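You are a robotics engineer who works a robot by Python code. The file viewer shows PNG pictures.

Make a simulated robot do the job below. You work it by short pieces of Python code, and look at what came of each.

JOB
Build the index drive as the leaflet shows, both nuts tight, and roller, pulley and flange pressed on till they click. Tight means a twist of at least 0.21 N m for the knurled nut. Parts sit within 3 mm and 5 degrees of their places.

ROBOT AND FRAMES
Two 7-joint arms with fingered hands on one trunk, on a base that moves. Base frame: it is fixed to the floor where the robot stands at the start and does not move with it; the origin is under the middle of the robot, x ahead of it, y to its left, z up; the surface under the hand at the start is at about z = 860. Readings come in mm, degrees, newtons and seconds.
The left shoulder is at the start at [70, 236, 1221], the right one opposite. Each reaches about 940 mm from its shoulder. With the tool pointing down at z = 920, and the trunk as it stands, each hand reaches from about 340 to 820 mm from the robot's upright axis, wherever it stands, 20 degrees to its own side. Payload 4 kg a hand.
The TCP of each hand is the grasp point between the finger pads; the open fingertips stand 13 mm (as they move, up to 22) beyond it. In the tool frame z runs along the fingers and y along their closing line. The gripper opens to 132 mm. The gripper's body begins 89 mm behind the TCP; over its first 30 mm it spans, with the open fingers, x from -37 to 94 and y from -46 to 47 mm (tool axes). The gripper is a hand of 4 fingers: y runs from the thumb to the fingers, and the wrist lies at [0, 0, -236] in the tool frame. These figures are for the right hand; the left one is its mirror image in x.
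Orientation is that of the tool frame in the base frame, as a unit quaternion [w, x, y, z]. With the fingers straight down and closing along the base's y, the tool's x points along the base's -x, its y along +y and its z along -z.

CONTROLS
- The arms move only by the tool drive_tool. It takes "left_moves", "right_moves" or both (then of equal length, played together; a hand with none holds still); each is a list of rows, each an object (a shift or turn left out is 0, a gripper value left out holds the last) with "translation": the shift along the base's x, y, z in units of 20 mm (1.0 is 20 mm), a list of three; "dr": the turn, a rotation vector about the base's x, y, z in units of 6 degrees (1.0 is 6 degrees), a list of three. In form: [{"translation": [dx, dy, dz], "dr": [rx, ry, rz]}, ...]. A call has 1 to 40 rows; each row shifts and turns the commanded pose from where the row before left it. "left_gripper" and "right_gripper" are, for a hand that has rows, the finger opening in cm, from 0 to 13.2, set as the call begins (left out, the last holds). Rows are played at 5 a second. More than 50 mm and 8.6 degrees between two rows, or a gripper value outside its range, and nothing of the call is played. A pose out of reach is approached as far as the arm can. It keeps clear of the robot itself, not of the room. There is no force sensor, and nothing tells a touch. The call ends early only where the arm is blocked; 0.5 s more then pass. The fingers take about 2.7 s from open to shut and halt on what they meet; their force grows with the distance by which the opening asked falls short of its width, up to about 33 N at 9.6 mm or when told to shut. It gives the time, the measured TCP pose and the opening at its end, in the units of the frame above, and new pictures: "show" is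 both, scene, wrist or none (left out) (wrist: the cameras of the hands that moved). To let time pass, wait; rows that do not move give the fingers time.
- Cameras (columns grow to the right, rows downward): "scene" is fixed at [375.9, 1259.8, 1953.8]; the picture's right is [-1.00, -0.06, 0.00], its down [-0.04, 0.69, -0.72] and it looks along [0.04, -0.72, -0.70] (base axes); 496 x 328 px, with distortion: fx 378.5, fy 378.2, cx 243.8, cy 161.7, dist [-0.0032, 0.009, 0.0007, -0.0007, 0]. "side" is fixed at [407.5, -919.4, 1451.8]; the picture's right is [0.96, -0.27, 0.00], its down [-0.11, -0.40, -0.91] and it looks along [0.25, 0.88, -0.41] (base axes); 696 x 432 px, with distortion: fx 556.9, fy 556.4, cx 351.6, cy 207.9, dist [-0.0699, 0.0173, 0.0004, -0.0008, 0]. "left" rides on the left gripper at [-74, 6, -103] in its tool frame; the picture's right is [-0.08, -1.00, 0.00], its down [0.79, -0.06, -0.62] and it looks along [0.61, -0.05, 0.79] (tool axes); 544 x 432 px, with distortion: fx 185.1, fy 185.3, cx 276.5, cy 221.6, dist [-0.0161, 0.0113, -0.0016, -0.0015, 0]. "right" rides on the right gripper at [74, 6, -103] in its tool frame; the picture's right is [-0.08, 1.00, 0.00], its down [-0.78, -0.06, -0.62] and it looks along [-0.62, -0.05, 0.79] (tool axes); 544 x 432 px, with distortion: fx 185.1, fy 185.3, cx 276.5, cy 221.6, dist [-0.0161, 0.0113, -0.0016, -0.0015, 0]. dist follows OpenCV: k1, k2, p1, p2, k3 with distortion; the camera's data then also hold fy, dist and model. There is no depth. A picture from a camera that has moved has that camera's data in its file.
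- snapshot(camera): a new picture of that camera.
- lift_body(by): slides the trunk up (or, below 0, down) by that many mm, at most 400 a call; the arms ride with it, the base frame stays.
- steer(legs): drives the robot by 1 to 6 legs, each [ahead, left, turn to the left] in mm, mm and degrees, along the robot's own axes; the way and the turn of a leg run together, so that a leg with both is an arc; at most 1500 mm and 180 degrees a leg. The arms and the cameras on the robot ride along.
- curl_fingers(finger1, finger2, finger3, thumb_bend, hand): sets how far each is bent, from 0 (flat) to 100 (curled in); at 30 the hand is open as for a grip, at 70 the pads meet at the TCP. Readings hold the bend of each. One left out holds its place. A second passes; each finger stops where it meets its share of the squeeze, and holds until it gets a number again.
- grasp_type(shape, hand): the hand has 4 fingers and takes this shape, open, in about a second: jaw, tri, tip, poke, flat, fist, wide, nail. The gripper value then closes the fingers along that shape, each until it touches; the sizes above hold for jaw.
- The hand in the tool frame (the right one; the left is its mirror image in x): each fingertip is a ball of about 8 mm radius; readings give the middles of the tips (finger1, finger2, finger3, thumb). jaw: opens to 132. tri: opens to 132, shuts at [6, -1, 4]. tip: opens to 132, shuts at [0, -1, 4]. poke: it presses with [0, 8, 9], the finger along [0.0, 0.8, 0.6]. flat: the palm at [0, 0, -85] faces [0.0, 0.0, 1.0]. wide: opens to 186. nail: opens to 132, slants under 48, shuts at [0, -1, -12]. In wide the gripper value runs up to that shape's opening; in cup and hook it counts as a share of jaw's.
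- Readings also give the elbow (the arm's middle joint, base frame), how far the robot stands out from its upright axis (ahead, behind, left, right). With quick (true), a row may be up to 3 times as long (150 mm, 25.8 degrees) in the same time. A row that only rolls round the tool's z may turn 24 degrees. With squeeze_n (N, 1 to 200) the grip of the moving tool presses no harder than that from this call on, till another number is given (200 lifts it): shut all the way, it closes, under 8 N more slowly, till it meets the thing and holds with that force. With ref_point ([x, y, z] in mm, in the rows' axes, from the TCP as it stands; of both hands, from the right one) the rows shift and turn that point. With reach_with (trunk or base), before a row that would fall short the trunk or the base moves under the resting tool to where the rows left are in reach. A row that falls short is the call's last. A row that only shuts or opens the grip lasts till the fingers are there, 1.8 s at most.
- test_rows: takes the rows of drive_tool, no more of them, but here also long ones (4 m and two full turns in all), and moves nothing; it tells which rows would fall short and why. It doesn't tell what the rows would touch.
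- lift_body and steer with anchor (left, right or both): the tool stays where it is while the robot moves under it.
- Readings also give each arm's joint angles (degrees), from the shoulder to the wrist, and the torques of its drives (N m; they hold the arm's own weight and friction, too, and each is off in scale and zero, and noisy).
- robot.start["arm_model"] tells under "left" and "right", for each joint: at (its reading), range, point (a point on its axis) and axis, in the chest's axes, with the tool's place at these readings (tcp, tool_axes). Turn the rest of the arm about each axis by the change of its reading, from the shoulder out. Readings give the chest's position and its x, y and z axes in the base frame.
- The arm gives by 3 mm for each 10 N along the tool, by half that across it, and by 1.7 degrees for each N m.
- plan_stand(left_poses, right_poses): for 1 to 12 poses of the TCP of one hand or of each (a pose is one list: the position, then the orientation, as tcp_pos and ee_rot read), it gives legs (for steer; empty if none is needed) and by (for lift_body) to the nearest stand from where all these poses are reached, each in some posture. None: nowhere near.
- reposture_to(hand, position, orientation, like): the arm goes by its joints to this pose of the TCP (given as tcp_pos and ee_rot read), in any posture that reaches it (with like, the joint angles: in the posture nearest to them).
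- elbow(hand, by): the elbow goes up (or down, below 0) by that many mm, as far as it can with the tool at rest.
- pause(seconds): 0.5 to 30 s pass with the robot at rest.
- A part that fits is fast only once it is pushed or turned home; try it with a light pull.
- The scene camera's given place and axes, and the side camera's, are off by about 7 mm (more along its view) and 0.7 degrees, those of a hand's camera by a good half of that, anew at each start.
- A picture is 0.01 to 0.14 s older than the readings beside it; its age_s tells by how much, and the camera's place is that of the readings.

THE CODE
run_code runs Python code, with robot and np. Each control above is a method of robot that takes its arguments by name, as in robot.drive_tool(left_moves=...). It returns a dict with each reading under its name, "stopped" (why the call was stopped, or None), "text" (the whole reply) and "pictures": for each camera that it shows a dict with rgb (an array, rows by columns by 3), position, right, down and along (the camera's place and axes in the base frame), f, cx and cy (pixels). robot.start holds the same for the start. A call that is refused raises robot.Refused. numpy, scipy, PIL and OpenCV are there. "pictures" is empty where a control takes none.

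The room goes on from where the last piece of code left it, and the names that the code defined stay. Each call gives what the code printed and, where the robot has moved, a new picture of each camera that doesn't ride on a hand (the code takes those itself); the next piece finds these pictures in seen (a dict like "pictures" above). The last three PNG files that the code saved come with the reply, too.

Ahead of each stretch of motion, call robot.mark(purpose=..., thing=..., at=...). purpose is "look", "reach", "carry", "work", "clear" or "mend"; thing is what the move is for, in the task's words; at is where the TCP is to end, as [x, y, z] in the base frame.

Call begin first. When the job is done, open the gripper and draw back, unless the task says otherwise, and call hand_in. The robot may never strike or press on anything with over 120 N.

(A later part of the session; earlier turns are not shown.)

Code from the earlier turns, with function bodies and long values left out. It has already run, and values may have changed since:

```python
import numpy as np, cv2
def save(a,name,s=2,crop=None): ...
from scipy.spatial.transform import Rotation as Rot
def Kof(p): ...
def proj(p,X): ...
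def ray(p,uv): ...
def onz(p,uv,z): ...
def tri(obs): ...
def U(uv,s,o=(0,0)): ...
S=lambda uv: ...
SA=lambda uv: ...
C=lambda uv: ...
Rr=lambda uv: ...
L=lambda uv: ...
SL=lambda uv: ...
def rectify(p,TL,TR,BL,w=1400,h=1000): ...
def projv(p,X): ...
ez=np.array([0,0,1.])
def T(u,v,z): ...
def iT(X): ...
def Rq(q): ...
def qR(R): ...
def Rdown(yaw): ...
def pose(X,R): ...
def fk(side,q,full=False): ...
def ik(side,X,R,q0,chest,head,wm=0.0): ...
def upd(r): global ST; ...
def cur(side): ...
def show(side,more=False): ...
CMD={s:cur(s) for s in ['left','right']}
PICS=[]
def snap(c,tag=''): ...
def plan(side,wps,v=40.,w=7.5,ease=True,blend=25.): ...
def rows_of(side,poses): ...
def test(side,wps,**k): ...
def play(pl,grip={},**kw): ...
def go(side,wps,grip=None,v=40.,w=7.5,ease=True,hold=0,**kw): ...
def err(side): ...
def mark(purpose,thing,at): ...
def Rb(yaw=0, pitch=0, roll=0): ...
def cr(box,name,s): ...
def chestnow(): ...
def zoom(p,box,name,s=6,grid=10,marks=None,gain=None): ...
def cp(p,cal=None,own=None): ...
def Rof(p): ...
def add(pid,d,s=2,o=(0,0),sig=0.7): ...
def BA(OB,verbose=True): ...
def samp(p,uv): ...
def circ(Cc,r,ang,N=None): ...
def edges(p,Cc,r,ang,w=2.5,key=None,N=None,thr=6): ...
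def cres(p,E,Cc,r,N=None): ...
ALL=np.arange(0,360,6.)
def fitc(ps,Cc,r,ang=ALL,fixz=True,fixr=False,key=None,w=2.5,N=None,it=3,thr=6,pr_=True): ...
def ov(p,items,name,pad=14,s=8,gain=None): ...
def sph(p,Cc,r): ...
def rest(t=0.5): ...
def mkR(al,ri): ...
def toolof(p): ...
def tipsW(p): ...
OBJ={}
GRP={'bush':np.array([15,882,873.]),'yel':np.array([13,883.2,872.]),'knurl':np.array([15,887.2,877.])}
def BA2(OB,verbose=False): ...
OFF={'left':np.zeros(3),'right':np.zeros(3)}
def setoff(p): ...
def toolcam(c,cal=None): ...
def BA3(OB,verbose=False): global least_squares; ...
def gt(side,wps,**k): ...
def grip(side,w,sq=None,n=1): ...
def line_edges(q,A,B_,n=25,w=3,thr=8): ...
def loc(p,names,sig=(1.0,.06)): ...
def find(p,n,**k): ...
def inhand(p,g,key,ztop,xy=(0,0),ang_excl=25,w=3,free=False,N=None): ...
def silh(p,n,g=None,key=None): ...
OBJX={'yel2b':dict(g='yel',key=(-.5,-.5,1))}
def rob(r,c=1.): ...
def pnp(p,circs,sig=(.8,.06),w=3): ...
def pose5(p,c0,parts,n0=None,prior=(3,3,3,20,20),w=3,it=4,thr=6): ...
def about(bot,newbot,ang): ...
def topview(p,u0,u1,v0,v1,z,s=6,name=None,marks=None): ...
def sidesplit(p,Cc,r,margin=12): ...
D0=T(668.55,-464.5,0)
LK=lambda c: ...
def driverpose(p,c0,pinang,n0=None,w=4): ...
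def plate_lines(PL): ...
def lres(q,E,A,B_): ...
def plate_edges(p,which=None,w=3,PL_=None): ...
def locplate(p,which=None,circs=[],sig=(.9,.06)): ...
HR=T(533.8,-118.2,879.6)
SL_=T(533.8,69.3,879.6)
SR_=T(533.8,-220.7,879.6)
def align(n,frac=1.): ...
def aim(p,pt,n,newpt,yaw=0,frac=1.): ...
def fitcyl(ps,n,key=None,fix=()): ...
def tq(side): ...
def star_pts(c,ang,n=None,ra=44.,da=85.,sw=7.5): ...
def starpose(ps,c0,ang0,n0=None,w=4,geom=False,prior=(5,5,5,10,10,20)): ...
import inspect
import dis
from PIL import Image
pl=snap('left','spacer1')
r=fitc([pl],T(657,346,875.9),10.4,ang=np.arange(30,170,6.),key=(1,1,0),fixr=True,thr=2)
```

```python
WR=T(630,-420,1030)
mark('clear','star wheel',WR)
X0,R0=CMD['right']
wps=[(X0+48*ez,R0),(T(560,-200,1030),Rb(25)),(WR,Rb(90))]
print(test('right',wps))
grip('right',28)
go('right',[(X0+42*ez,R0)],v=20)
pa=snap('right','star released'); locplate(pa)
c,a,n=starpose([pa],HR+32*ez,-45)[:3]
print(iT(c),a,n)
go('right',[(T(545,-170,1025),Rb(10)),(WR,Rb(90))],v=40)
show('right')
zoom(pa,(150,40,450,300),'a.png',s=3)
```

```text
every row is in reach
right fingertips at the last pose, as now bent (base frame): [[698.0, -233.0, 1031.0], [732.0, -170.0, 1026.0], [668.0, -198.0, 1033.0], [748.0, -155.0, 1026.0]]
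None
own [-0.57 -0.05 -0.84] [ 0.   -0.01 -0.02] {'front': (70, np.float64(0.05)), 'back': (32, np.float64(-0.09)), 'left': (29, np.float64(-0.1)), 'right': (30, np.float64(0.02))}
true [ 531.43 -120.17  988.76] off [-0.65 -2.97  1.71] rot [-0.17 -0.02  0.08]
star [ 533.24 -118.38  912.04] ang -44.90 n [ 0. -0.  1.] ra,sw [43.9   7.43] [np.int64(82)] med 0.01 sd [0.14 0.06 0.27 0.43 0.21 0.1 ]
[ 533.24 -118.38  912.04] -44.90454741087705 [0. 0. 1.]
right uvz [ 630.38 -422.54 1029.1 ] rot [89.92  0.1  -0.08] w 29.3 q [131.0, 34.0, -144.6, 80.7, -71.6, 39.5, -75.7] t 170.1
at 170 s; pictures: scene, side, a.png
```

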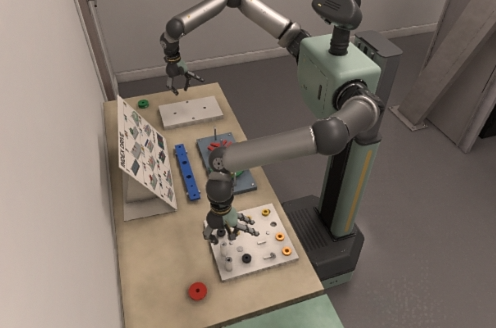

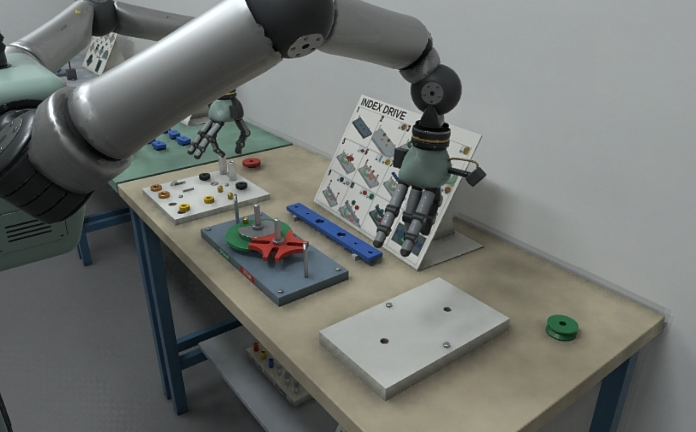

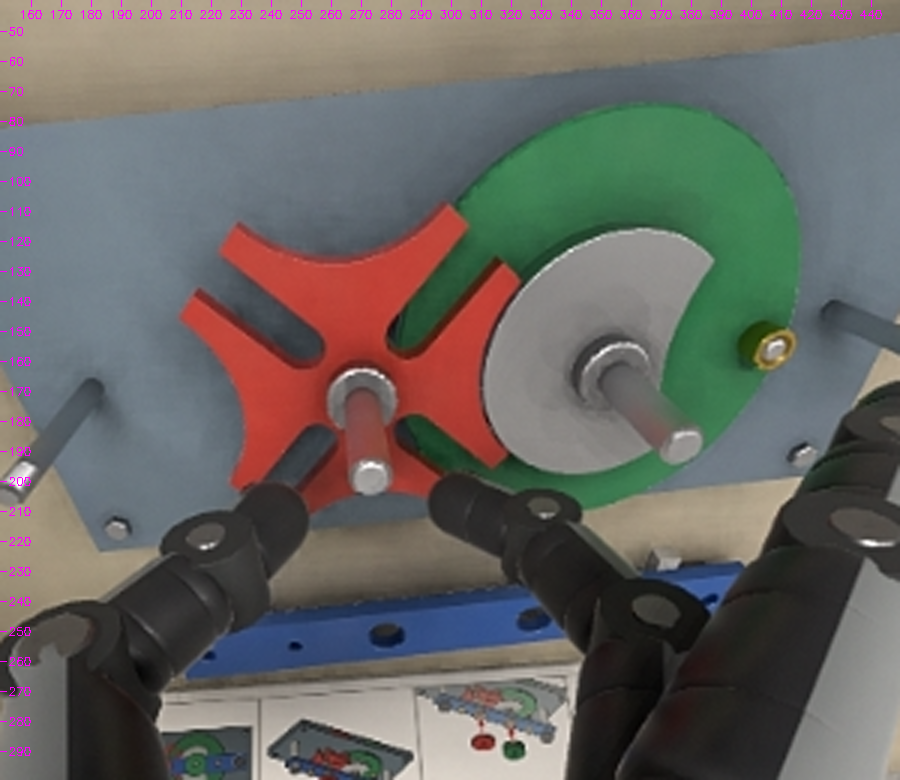

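```python
P=T(656.8,346.2,921)
mark('reach','spacer sleeve',P)
gt('left',[(P,Rb(90))],v=15,hold=1)
pl=snap('left','spacer1 at'); loc(pl,['bush3','bush4','knurl','knurl2'])
show('left',True)
zoom(pl,(200,150,380,290),'a.png',s=5)
```

```text
pnp own [-0.01  0.74  1.09 -0.01 -0.04  0.06] med 0.14
true [656.63 344.93 923.4 ] off [-0.4   0.79 -0.06] rot [ 0.03  0.16 -0.01]
left uvz [655.38 345.59 923.3 ] rot [89.92  0.21 -0.04] w 29.6 q [111.6, 36.9, -133.2, 67.2, -72.8, 29.1, -42.2] t 172.0
  tips [[-23.3, 101.5, -11.7], [-0.2, 23.4, 4.9], [22.8, 102.8, -13.4], [0.5, -23.7, 4.4]] bend [2.0, 61.0, 1.0, 61.0] tq [20.93, -2.3, 6.44, -3.13, -0.17, -0.03, 0.1]
at 172 s; pictures: scene, side, a.png
```

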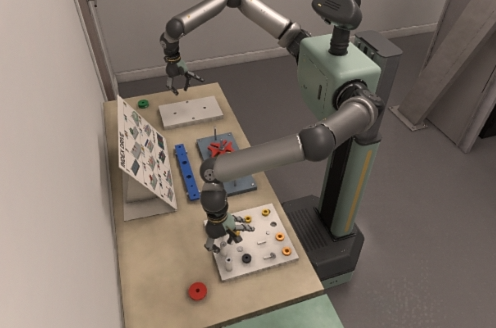

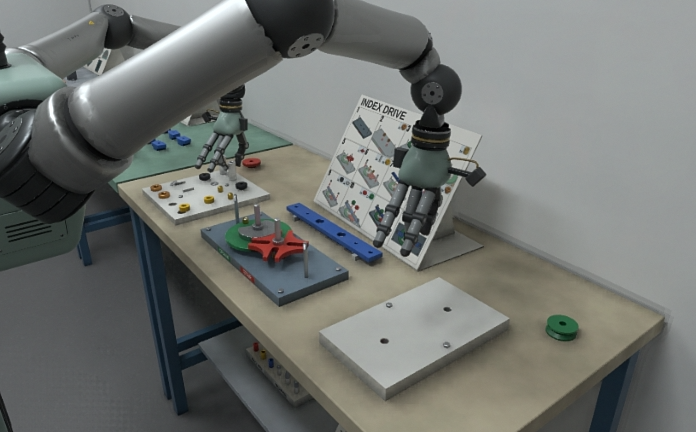

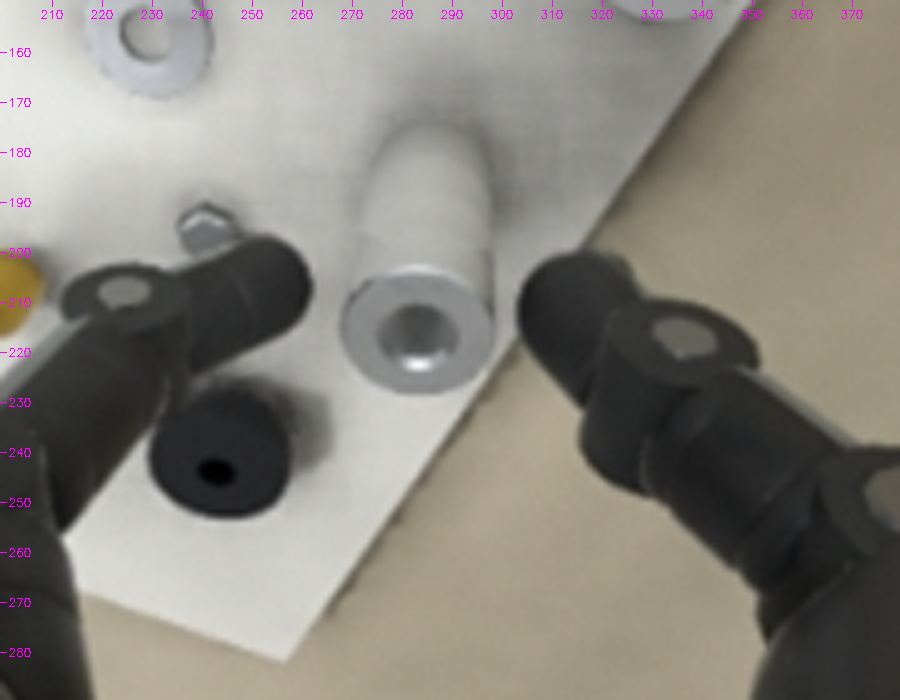

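```python
pprev=[p for p in (PICS.values() if isinstance(PICS,dict) else PICS) if p['tag']=='spacer1'][0]
cs,rs=fitc([pl,pprev],T(656.8,346.2,929.5),10.7,fixz=False,key=(1,1,0),thr=3)
X,R=toolof(pl)
print(R.inv().apply(cs-X))
P=cs-9*ez
gt('left',[(P,Rb(90))],v=5)
grip('left',0,15)
rest(0.5)
pl=snap('left','spacer1 held'); loc(pl,['bush3','bush4','knurl','knurl2'])
show('left',True)
zoom(pl,(200,150,380,290),'a.png',s=5)
```

```text
circle [656.91 344.74 926.87] r 11.02 n [58, 60] med 0.16
[ 0.18  0.06 -3.49]
pnp own [-0.17 -1.03 -0.2  -0.01 -0.03  0.02] med 0.12
true [657.22 344.5  917.2 ] off [-0.09  0.55 -0.73] rot [-0.07  0.19 -0.03]
left uvz [657.08 344.17 917.2 ] rot [89.92  0.21 -0.04] w 17.2 q [110.8, 36.8, -133.2, 66.9, -72.3, 28.9, -42.0] t 174.7
  tips [[-23.3, 79.8, 3.4], [0.4, 16.3, 4.6], [23.2, 81.1, 2.4], [-0.2, -15.9, 2.8]] bend [24.0, 65.0, 23.0, 65.0] tq [21.65, -3.56, 6.51, -3.5, -0.19, -0.02, 0.09]
at 175 s; pictures: scene, side, a.png
```

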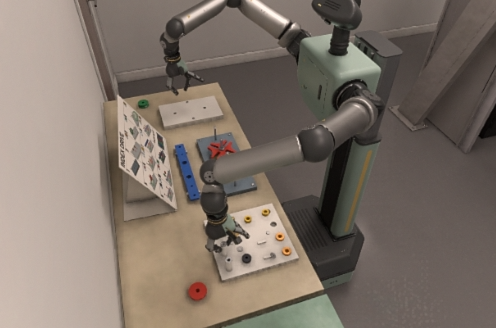

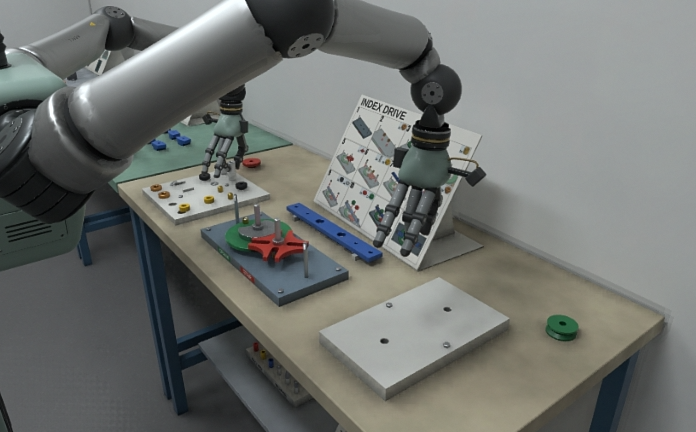

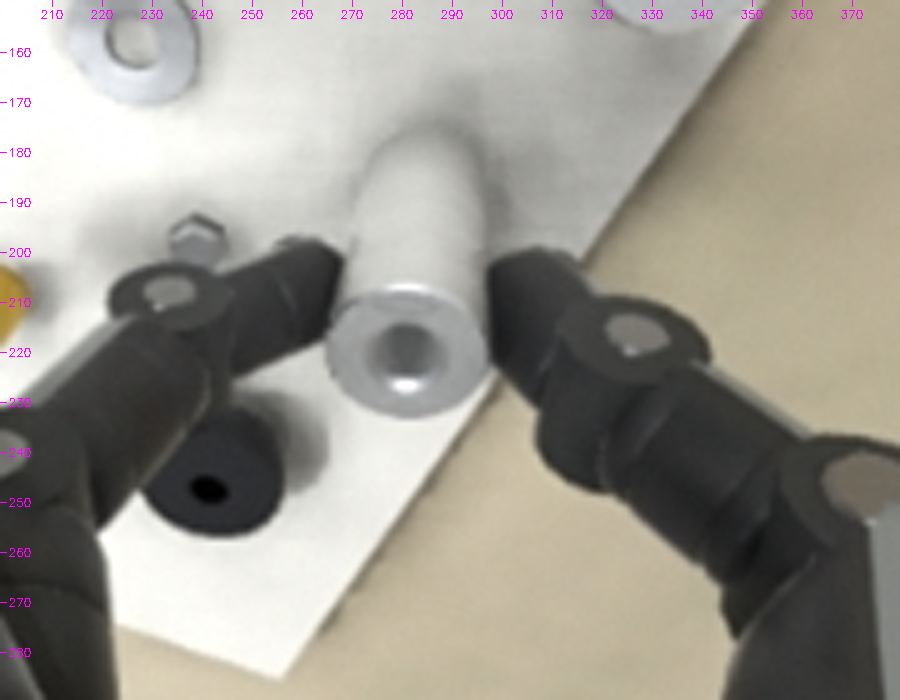

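```python
X0,R0=CMD['left']
H=SR_+(1004-879.6)*ez
mark('carry','spacer sleeve',SR_+41.3*ez)
wps=[(X0+45*ez,R0),(T(635,230,1025),Rb(90)),(T(550,-150,1028),Rb(90)),(H,Rb(90))]
test('left',wps)
go('left',wps,v=40,hold=2)
pl=snap('left','spacer1 hover'); locplate(pl)
show('left',True)
Image.fromarray(pl['rgb']).resize((1088,864),Image.LANCZOS).save('a.png')
zoom(pl,(220,130,350,260),'b.png',s=7)
```

```text
every row is in reach
left fingertips at the last pose, as now bent (base frame): [[639.0, -65.0, 1007.0], [592.0, -17.0, 1000.0], [660.0, -24.0, 1007.0], [562.0, -2.0, 1000.0]]
own [-0.62 -0.79 -0.45] [ 0.03 -0.01 -0.  ] {'front': (70, np.float64(0.0)), 'back': (27, np.float64(-0.01)), 'left': (15, np.float64(0.0)), 'right': (32, np.float64(-0.02))}
true [ 534.06 -220.37 1003.13] off [ 0.26  0.33 -0.87] rot [-0.25  0.13  0.01]
left uvz [ 534.17 -218.58 1003.1 ] rot [89.87  0.07 -0.17] w 16.9 q [115.9, -12.4, -105.6, 76.9, -70.0, 27.5, 134.4] t 181.9
  tips [[-22.7, 77.7, 4.4], [0.4, 16.3, 4.6], [23.2, 76.8, 3.3], [-0.2, -15.9, 2.8]] bend [26.0, 65.0, 27.0, 65.0] tq [17.5, 5.28, 7.71, -4.06, 0.23, -0.07, 0.08]
at 182 s; pictures: scene, side, a.png, b.png
```

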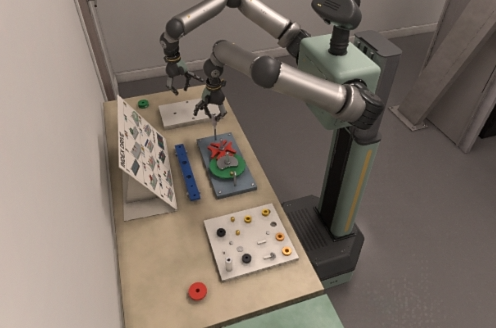

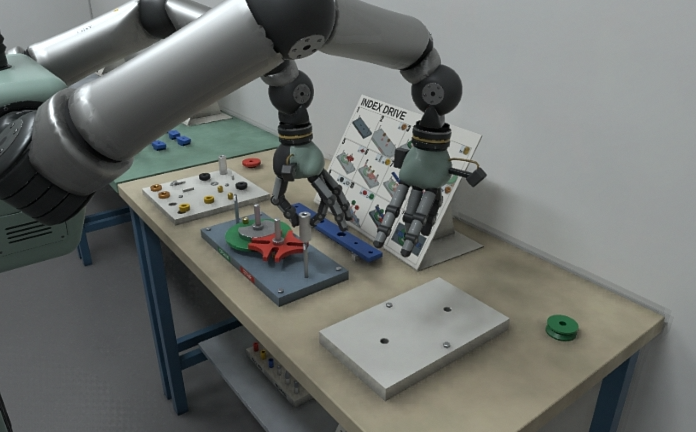

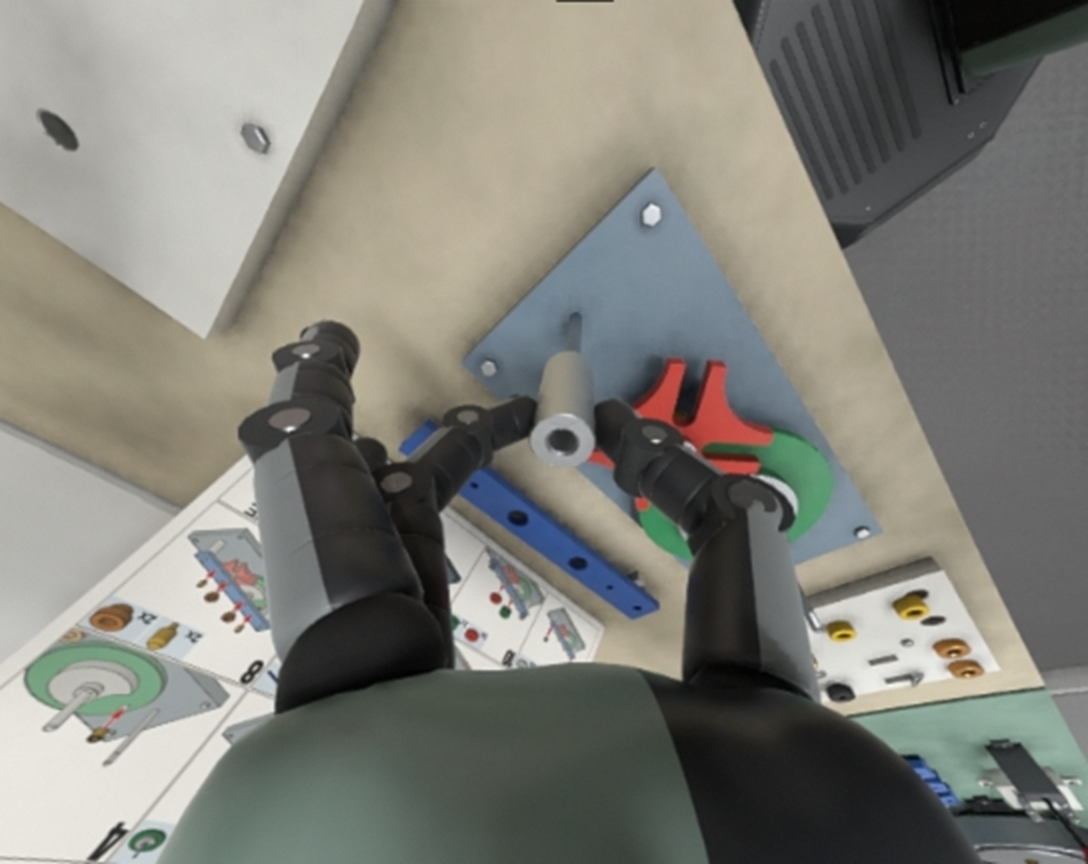

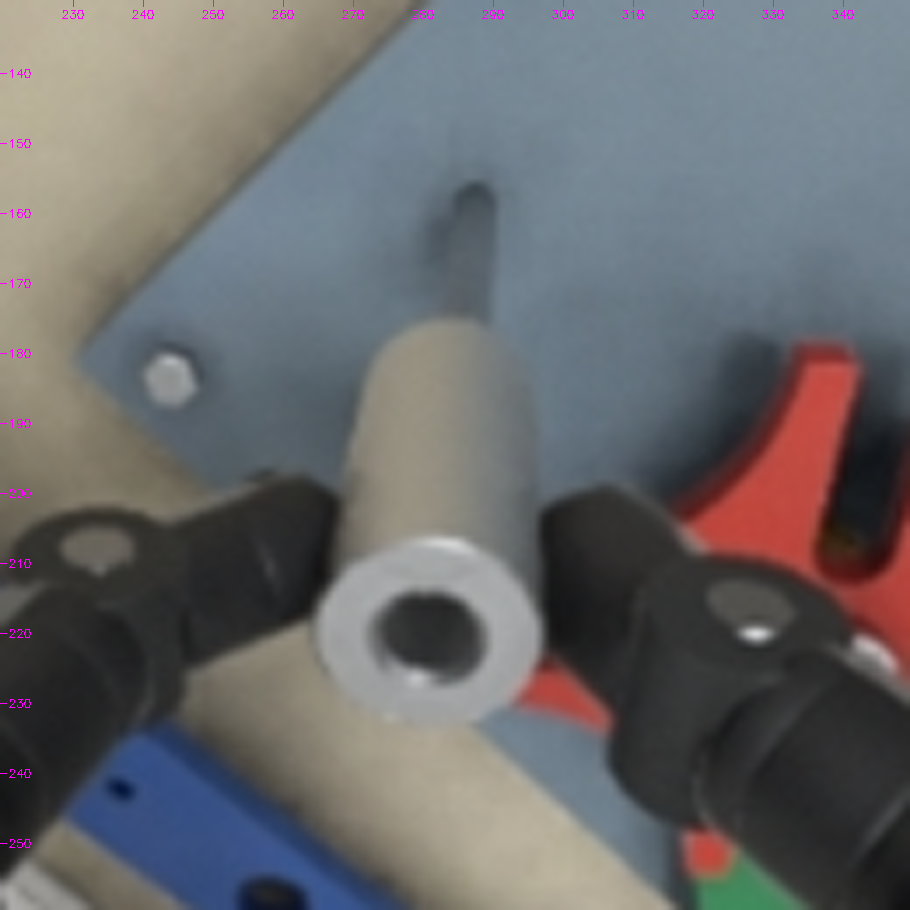

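```python
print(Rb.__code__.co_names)
import types
used=set()
for k,f in list(globals().items()):
    if isinstance(f,types.FunctionType):
        def walk(co):
            for i in dis.get_instructions(co):
                if i.opname in('LOAD_GLOBAL',): used.add(i.argval)
            for cc in co.co_consts:
                if isinstance(cc,types.CodeType): walk(cc)
        walk(f.__code__)
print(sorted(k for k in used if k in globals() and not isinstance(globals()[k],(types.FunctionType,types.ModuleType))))
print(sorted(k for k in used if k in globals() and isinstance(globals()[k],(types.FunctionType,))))
R0=Rot.from_matrix(np.diag([-1.,1,-1]))
print(Rb(90).as_matrix())
show('left');show('right')
```

```text
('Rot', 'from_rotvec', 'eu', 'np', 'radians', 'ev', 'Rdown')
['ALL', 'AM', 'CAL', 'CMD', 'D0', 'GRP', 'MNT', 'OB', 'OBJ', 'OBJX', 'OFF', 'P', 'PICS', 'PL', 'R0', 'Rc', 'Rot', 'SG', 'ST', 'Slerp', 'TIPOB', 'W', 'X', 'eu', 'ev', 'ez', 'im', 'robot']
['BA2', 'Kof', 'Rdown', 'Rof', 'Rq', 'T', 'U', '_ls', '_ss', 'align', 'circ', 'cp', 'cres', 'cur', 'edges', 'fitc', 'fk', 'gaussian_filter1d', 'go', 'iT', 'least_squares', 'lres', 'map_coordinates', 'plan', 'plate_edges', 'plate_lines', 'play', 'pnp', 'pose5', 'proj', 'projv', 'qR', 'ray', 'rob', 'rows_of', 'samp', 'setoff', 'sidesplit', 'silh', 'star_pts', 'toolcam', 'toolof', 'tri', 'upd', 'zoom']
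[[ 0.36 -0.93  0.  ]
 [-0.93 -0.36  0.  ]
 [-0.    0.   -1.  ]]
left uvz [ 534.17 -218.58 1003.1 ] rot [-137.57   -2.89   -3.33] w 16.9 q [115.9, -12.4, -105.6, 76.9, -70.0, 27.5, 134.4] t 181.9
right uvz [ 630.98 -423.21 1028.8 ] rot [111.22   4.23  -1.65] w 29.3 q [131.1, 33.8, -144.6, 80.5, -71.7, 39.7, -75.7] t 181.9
at 182 s; pictures: none, as the robot has not moved
```

```python
for k,f in list(globals().items()):
    if isinstance(f,types.FunctionType):
        used=set(); walk(f.__code__)
        bad=used&{'P','Rc','X','im','R0','D0'}
        if bad: print(k,bad)
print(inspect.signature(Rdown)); dis.dis(Rdown)
X_,R_=toolof(pl)
c0=X_+R_.apply([0,0,-9.7])
SP=[(0,11.0,'all',(1,1,1)),(51,11.0,'near',(1,0,-1))]
res=pose5(pl,c0,SP,n0=ez,prior=(3,3,0.3,10,10))
print(res)
```

```text
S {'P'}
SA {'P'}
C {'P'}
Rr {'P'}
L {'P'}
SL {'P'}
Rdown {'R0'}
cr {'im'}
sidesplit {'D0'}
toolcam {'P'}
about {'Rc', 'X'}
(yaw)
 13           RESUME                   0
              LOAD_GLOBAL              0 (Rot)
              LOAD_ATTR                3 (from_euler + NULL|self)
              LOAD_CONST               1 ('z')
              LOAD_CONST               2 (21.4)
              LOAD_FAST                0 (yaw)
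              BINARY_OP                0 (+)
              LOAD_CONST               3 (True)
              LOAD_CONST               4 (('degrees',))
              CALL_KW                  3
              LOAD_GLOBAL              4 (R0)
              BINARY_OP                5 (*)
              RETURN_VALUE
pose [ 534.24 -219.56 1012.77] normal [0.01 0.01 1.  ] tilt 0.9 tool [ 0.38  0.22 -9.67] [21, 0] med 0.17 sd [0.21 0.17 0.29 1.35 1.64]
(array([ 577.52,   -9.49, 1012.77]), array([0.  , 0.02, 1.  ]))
at 182 s; pictures: none, as the robot has not moved
```

```python
for k,f in list(globals().items()):
    if isinstance(f,types.FunctionType):
        used=set(); walk(f.__code__)
        bad=used&{'toolcam','S','SA','C','Rr','L','SL','about','cr'}
        if bad: print(k,bad)
def Rdown(yaw,_R=Rot.from_matrix(np.diag([-1.,1,-1]))):
    return Rot.from_euler('z',21.4+yaw,degrees=True)*_R
print(Rb(90).as_matrix())
print(D0)
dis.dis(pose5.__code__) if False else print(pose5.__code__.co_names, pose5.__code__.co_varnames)
cS,nS=res
ov(pl,[(cS,11,nS),(cS-51*nS,11,nS),(SR_,4),(SR_+75*ez,4)],'a.png')
```

```text
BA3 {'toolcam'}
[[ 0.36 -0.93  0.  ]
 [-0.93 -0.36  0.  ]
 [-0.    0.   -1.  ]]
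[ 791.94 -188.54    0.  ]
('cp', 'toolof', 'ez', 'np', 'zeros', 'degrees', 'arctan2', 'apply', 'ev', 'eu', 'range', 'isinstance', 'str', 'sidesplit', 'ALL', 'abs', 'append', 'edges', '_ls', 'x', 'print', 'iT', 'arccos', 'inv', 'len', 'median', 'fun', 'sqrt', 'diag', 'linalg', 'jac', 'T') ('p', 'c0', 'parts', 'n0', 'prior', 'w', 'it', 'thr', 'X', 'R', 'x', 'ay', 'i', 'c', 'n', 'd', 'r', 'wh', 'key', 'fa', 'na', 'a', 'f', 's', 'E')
at 182 s; pictures: a.png
```

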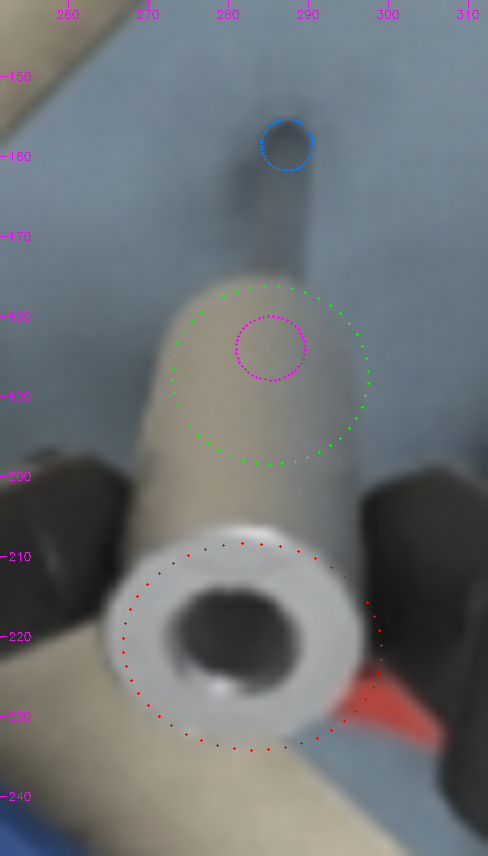

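```python
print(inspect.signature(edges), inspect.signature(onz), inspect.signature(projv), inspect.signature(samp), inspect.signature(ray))
def toolpt(p,px,zt):
    X,R=toolof(p)
    o=np.array(p['position']) if False else None
    a_=onz(p,px,800.); b_=onz(p,px,900.)
    a_t=R.inv().apply(a_-X); b_t=R.inv().apply(b_-X)
    t=(zt-a_t[2])/(b_t[2]-a_t[2])
    return a_+t*(b_-a_)
c0=toolpt(pl,(281,219.7),-9.7)
b0=toolpt(pl,(283.6,185.9),41.3)
n0=(c0-b0)/np.linalg.norm(c0-b0)
print(iT(c0),iT(b0))
SP=[(0,11.0,'all',(1,1,1)),(0,4.9,'all',(-1,-1,-1)),(51,11.0,'near',(1,0,-1))]
cS,nS=pose5(pl,c0,SP,n0=n0,prior=(3,3,0.3,10,10))
print(iT(cS-51*nS))
ov(pl,[(cS,11,nS),(cS-51*nS,11,nS),(SR_,4),(SR_+75*ez,4)],'a.png')
```

```text
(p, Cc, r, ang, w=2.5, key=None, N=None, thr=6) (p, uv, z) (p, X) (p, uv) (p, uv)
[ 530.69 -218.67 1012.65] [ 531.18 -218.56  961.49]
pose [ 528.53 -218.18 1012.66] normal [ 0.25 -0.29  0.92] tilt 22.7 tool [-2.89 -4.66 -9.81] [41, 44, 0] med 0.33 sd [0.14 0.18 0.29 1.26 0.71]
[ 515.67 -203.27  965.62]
at 182 s; pictures: a.png
```

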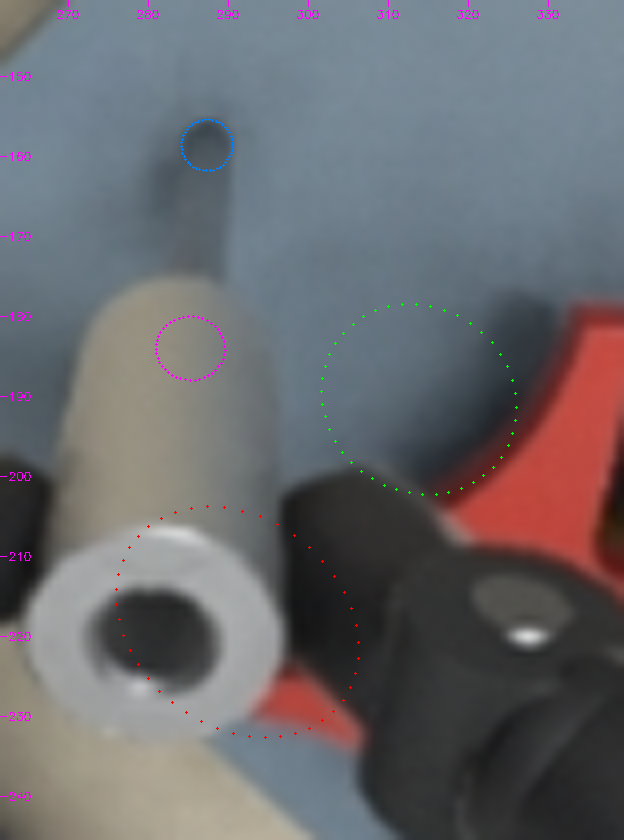

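```python
dis.dis(sidesplit)
print(projv(pl,np.array([c0])),projv(cp(pl),np.array([c0])))
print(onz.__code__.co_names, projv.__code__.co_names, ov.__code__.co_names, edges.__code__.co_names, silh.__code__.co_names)
print(GRP, ALL[:5])
```

```text
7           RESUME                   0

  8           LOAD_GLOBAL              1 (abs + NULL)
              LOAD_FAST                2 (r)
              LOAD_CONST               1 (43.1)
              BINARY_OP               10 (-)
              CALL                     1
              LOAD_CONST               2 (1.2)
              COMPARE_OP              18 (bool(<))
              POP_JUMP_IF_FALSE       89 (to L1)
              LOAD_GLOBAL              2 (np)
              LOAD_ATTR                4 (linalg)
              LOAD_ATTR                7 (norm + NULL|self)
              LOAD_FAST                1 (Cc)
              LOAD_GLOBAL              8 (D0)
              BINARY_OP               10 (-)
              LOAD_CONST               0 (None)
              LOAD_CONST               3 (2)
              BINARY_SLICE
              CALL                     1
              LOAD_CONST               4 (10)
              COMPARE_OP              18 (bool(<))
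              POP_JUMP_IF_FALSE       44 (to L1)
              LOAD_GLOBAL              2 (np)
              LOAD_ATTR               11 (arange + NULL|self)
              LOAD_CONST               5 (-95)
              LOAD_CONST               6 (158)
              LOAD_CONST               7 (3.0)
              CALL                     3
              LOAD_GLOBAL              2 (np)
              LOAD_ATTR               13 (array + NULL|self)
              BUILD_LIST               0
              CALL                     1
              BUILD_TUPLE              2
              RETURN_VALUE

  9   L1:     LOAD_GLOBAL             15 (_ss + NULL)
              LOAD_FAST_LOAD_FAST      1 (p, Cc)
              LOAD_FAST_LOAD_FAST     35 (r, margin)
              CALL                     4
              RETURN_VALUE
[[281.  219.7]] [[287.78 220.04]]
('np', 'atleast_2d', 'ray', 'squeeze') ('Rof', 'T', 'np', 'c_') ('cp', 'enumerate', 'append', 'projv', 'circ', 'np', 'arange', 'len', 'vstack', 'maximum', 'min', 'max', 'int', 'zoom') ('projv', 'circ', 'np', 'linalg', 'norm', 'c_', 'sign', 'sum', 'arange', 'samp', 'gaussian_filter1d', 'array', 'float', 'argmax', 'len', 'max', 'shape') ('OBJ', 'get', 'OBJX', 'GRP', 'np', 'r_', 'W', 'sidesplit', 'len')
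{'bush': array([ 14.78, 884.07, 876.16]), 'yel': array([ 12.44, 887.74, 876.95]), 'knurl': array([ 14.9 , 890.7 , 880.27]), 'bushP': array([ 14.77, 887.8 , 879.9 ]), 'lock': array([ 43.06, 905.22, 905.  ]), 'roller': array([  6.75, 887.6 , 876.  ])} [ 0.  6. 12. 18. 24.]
at 182 s; pictures: none, as the robot has not moved
```

```python
def toolpt(p,px,zt):
    X,R=toolof(p); q=cp(p)
    a_=onz(q,px,800.); b_=onz(q,px,900.)
    a_t=R.inv().apply(a_-X); b_t=R.inv().apply(b_-X)
    t=(zt-a_t[2])/(b_t[2]-a_t[2])
    return a_+t*(b_-a_)
def unit(v): return v/np.linalg.norm(v)
c0=toolpt(pl,(281,219.7),-9.7)
b0=toolpt(pl,(283.6,185.9),41.3)
n0=unit(c0-b0)
print(iT(c0),iT(b0))
cS,nS=pose5(pl,c0,SP,n0=n0,prior=(3,3,0.3,10,10),w=2)
print(iT(cS-51*nS))
ov(pl,[(cS,11,nS),(cS-51*nS,11,nS),(SR_,4),(SR_+75*ez,4)],'a.png')
```

```text
[ 533.84 -221.99 1012.98] [ 533.72 -222.75  961.87]
pose [ 535.81 -221.64 1012.99] normal [ 0.04 -0.06  1.  ] tilt 4.4 tool [ 0.12  2.83 -9.69] [18, 7, 0] med 0.15 sd [0.2  0.22 0.3  2.29 1.67]
[ 533.64 -218.43  962.14]
at 182 s; pictures: a.png
```

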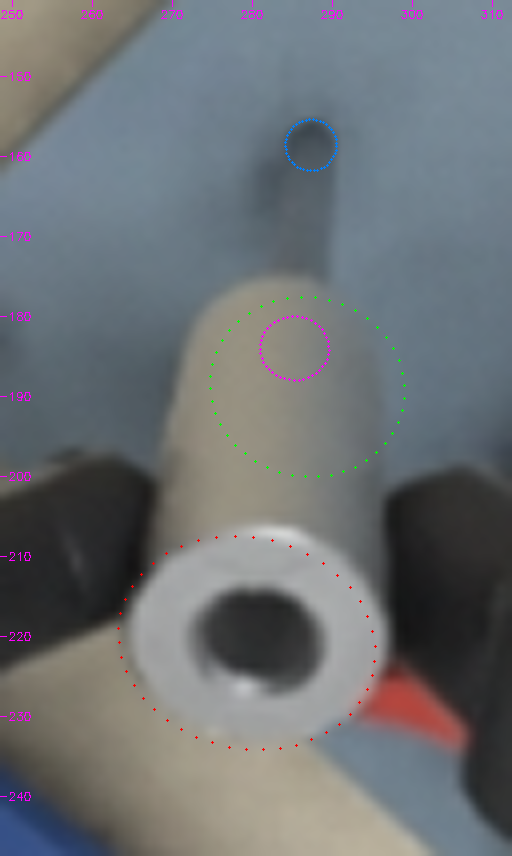

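```python
SP=[(0,11.0,'all',(-1,-1,-1)),(51,11.0,'near',(-1,0,1))]
cS,nS=pose5(pl,c0,SP,n0=n0,prior=(3,3,0.3,10,10),w=2.5)
print(iT(cS-51*nS))
ov(pl,[(cS,11,nS),(cS-51*nS,11,nS),(SR_,4),(SR_+75*ez,4)],'a.png')
```

```text
pose [ 534.5  -221.36 1012.74] normal [0.01 0.01 1.  ] tilt 0.8 tool [-0.64  1.72 -9.49] [57, 16] med 0.19 sd [0.14 0.12 0.23 0.16 0.23]
[ 534.04 -221.88  961.74]
at 182 s; pictures: a.png
```

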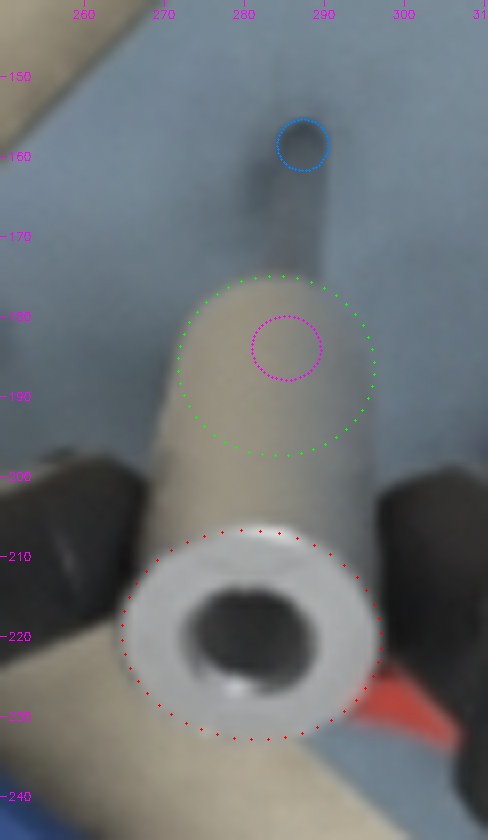

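```python
def atz(Xb,z): return np.array([Xb[0],Xb[1],z])
Xa,Ra=aim(pl,cS-51*nS,nS,atz(SR_,957),frac=0.7)
go('left',[(Xa,Ra),(Xa-12*ez,Ra)],v=4,hold=1)
pl=snap('left','spacer1 on'); locplate(pl)
X_,R_=toolof(pl)
cS,nS=pose5(pl,X_+R_.apply([-0.6,1.7,-9.5]),SP,n0=ez,prior=(3,3,2,10,10),w=2.5)
print(iT(cS-51*nS))
ov(pl,[(cS,11,nS),(cS-51*nS,11,nS),(SR_,4),(SR_+75*ez,4)],'a.png')
```

```text
own [ 0.05 -0.78  0.18] [ 0.01 -0.02 -0.01] {'front': (70, np.float64(0.03)), 'back': (25, np.float64(-0.1)), 'left': (15, np.float64(0.0)), 'right': (32, np.float64(-0.0))}
true [ 534.59 -219.36  986.4 ] off [ 1.29  0.45 -0.87] rot [-0.21 -0.01 -0.02]
pose [ 535.33 -220.2   995.91] normal [0.02 0.01 1.  ] tilt 1.2 tool [-0.21  1.81 -9.41] [60, 14] med 0.16 sd [0.17 0.16 0.29 0.17 0.24]
[ 534.45 -220.86  944.92]
at 184 s; pictures: scene, side, a.png
```

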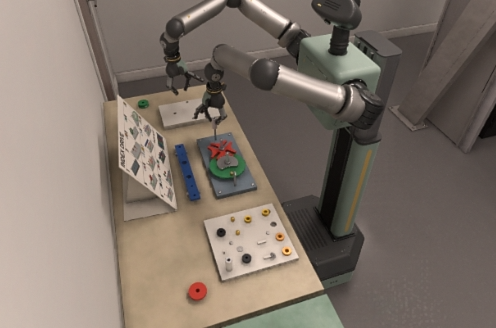

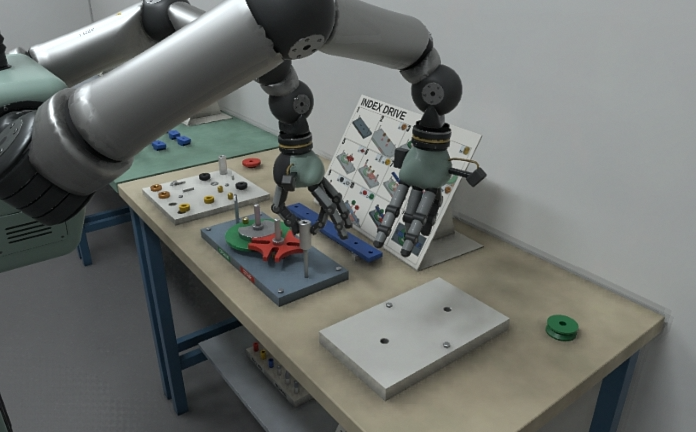

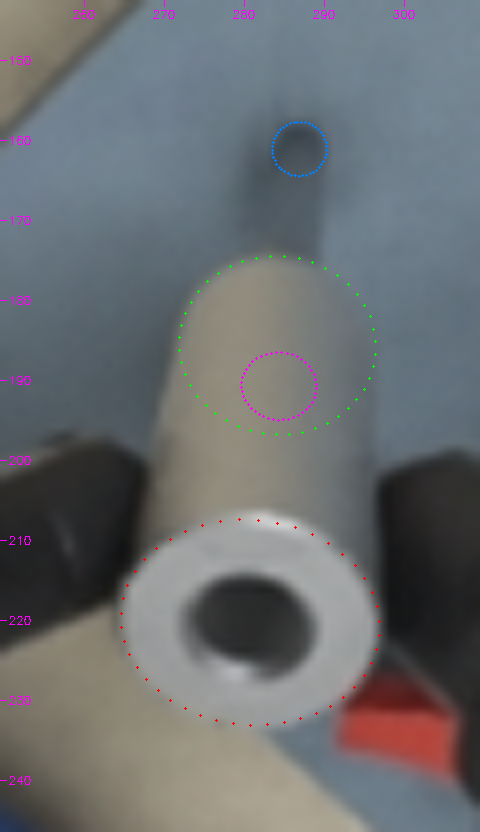

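```python
Xa,Ra=aim(pl,cS-25*nS,nS,atz(SR_,879.6+26),frac=0.8)
Xs,Rs=CMD['left']
go('left',[(atz(Xa,Xs[2]-12),Ra),(Xa,Ra)],v=12,hold=1)
pl=snap('left','spacer1 down'); locplate(pl)
X_,R_=toolof(pl)
cS,nS=pose5(pl,X_+R_.apply([-0.2,1.7,-9.5]),SP,n0=ez,prior=(3,3,2,10,10),w=2.5)
print(iT(cS-51*nS))
zoom(pl,(200,130,400,290),'a.png',s=5)
```

```text
own [-1.88 -1.15 -0.6 ] [ 0.04  0.02 -0.04] {'front': (70, np.float64(0.05)), 'back': (28, np.float64(-0.03)), 'left': (16, np.float64(-0.04)), 'right': (32, np.float64(-0.1))}
true [ 532.9  -219.45  921.34] off [ 0.92  0.7  -0.61] rot [-0.04  0.07 -0.04]
pose [ 533.52 -220.8   931.88] normal [-0.04 -0.    1.  ] tilt 2.1 tool [ -0.47   2.16 -10.41] [59, 0] med 0.14 sd [0.29 0.28 0.51 0.85 0.79]
[ 535.41 -220.71  880.91]
at 185 s; pictures: scene, side, a.png
```

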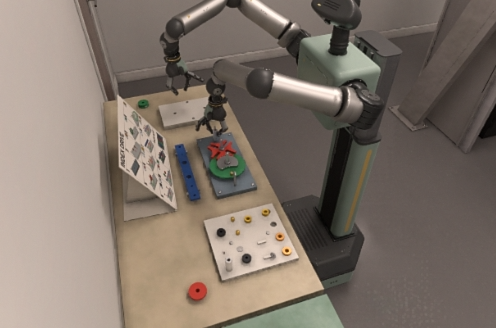

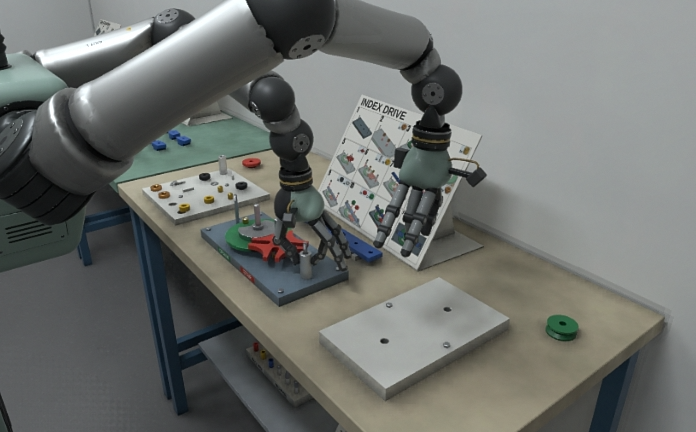

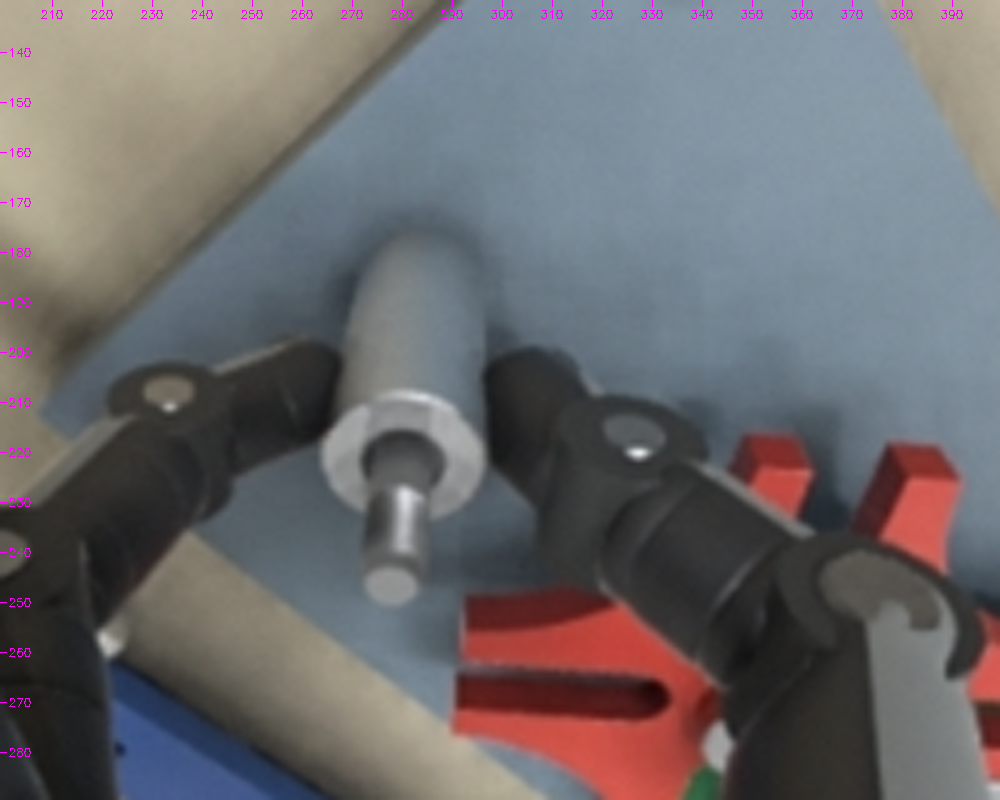

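```python
Xs,Rs=CMD['left']
mark('clear','spacer sleeve',atz(Xs,990))
grip('left',30)
G2=T(656.8,405.3,918)
wps=[(atz(Xs,985),Rs),(T(560,-100,1005),Rb(200)),(T(640,320,990),Rb(100)),(atz(G2,955),Rb(90))]
mark('reach','spacer sleeve',G2)
go('left',wps,v=42,w=8,hold=2)
pl=snap('left','spacer2'); loc(pl,['bush3','bush4','knurl','knurl2'])
show('left')
cs,rs=fitc([pl],T(656.8,405.3,926.9),11.0,key=(1,1,0),thr=3)
ov(pl,[(cs,11),(cs-51*ez,11)],'a.png')
```

```text
pnp own [-0.26  1.6   0.24  0.03 -0.02  0.03] med 0.08
true [658.91 404.81 955.28] off [ 2.11 -0.49  0.28] rot [-0.17 -0.23  0.28]
left uvz [659.02 404.21 956.5 ] rot [90.36 -0.19 -0.13] w 30.1 q [116.6, 42.8, -135.9, 66.9, -72.0, 28.0, -69.1] t 192.3
  circle [656.8  404.46 926.9 ] r 10.73 n [60] med 0.20
at 192 s; pictures: scene, side, a.png
```

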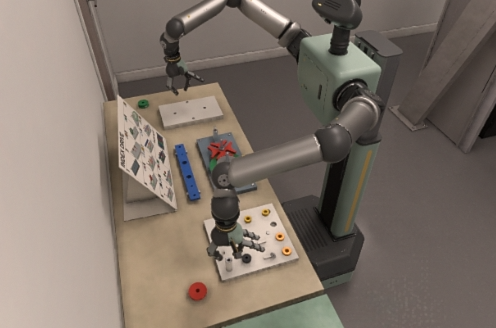

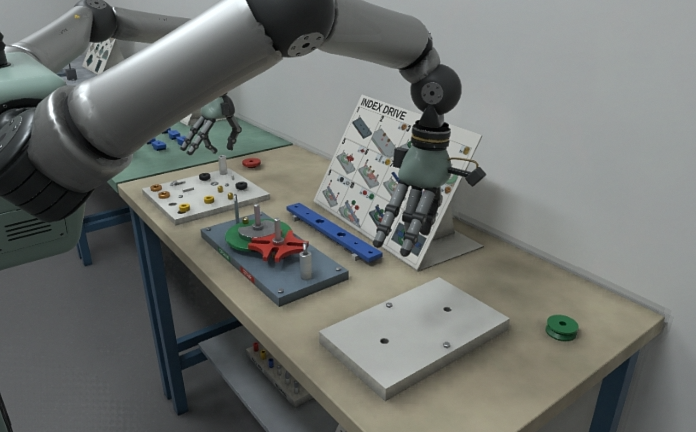

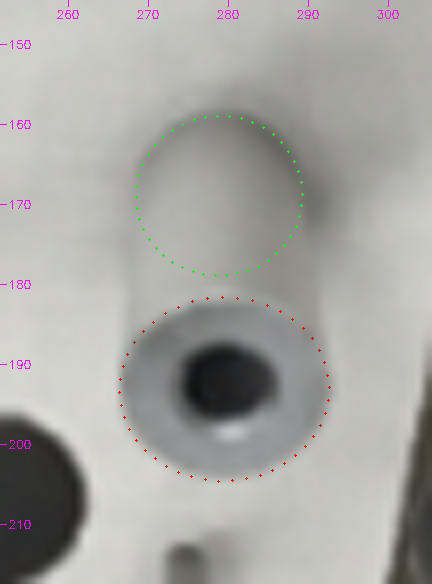

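```python
G2=T(656.8,404.6,918)
go('left',[(G2-0.5*OFF['left'],Rb(90))],v=15,hold=1)
pl=snap('left','spacer2 at'); loc(pl,['bush3','bush4','knurl','knurl2'])
cs,rs=fitc([pl],T(656.8,404.6,926.9),11.0,key=(1,1,0),thr=3)
X_,R_=toolof(pl); print(R_.inv().apply(cs-X_))
```

```text
pnp own [-0.25  0.28  0.73  0.01  0.01  0.13] med 0.14
true [657.39 405.08 917.07] off [ 1.64  0.23 -0.79] rot [-0.03 -0.01 -0.04]
  circle [656.93 404.1  926.9 ] r 10.73 n [54] med 0.21
[ 0.99  0.45 -9.83]
at 194 s; pictures: scene, side
```

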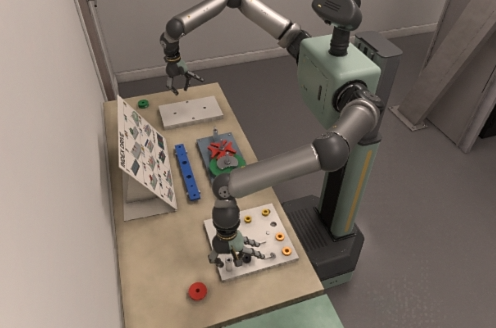

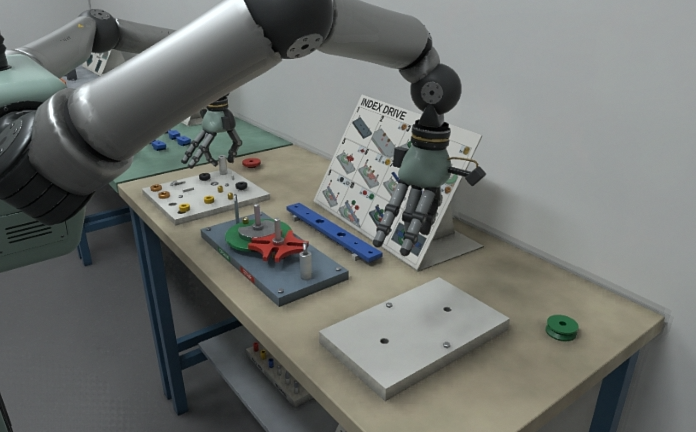

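```python
grip('left',0,15); rest(0.5)
Xs,Rs=CMD['left']
mark('carry','spacer sleeve',SL_+41.3*ez)
wps=[(Xs+55*ez,Rs),(T(560,130,1012),Rb(90)),(atz(SL_,1003),Rb(90))]
go('left',wps,v=40,hold=2)
pl=snap('left','spacer2 hover'); locplate(pl)
show('left')
X_,R_=toolof(pl)
cS,nS=pose5(pl,X_+R_.apply([0.3,0.8,-9.8]),SP,n0=ez,prior=(3,3,0.5,10,10),w=3)
print(iT(cS-51*nS))
ov(pl,[(cS,11,nS),(cS-51*nS,11,nS),(SL_,4),(SL_+75*ez,4)],'a.png')
Image.fromarray(pl['rgb']).resize((1088,864),Image.LANCZOS).save('b.png')
```

```text
own [-0.05 -0.2  -0.36] [ 0.01  0.01 -0.01] {'front': (53, np.float64(0.0)), 'back': (54, np.float64(0.0)), 'left': (32, np.float64(-0.05)), 'right': (27, np.float64(0.08))}
true [ 534.79   68.12 1002.58] off [ 0.99 -1.18 -0.42] rot [ 0.05  0.03 -0.  ]
left uvz [ 535.74   69.08 1002.9 ] rot [89.95  0.06 -0.09] w 18.4 q [121.8, 28.0, -114.0, 110.9, -72.3, 22.9, -9.7] t 198.9
pose [ 533.57   68.65 1013.18] normal [-0.03 -0.    1.  ] tilt 1.7 tool [ -0.54   1.23 -10.59] [52, 16] med 0.22 sd [0.08 0.23 0.31 0.16 0.2 ]
[535.06  68.89 962.2 ]
at 199 s; pictures: scene, side, a.png, b.png
```

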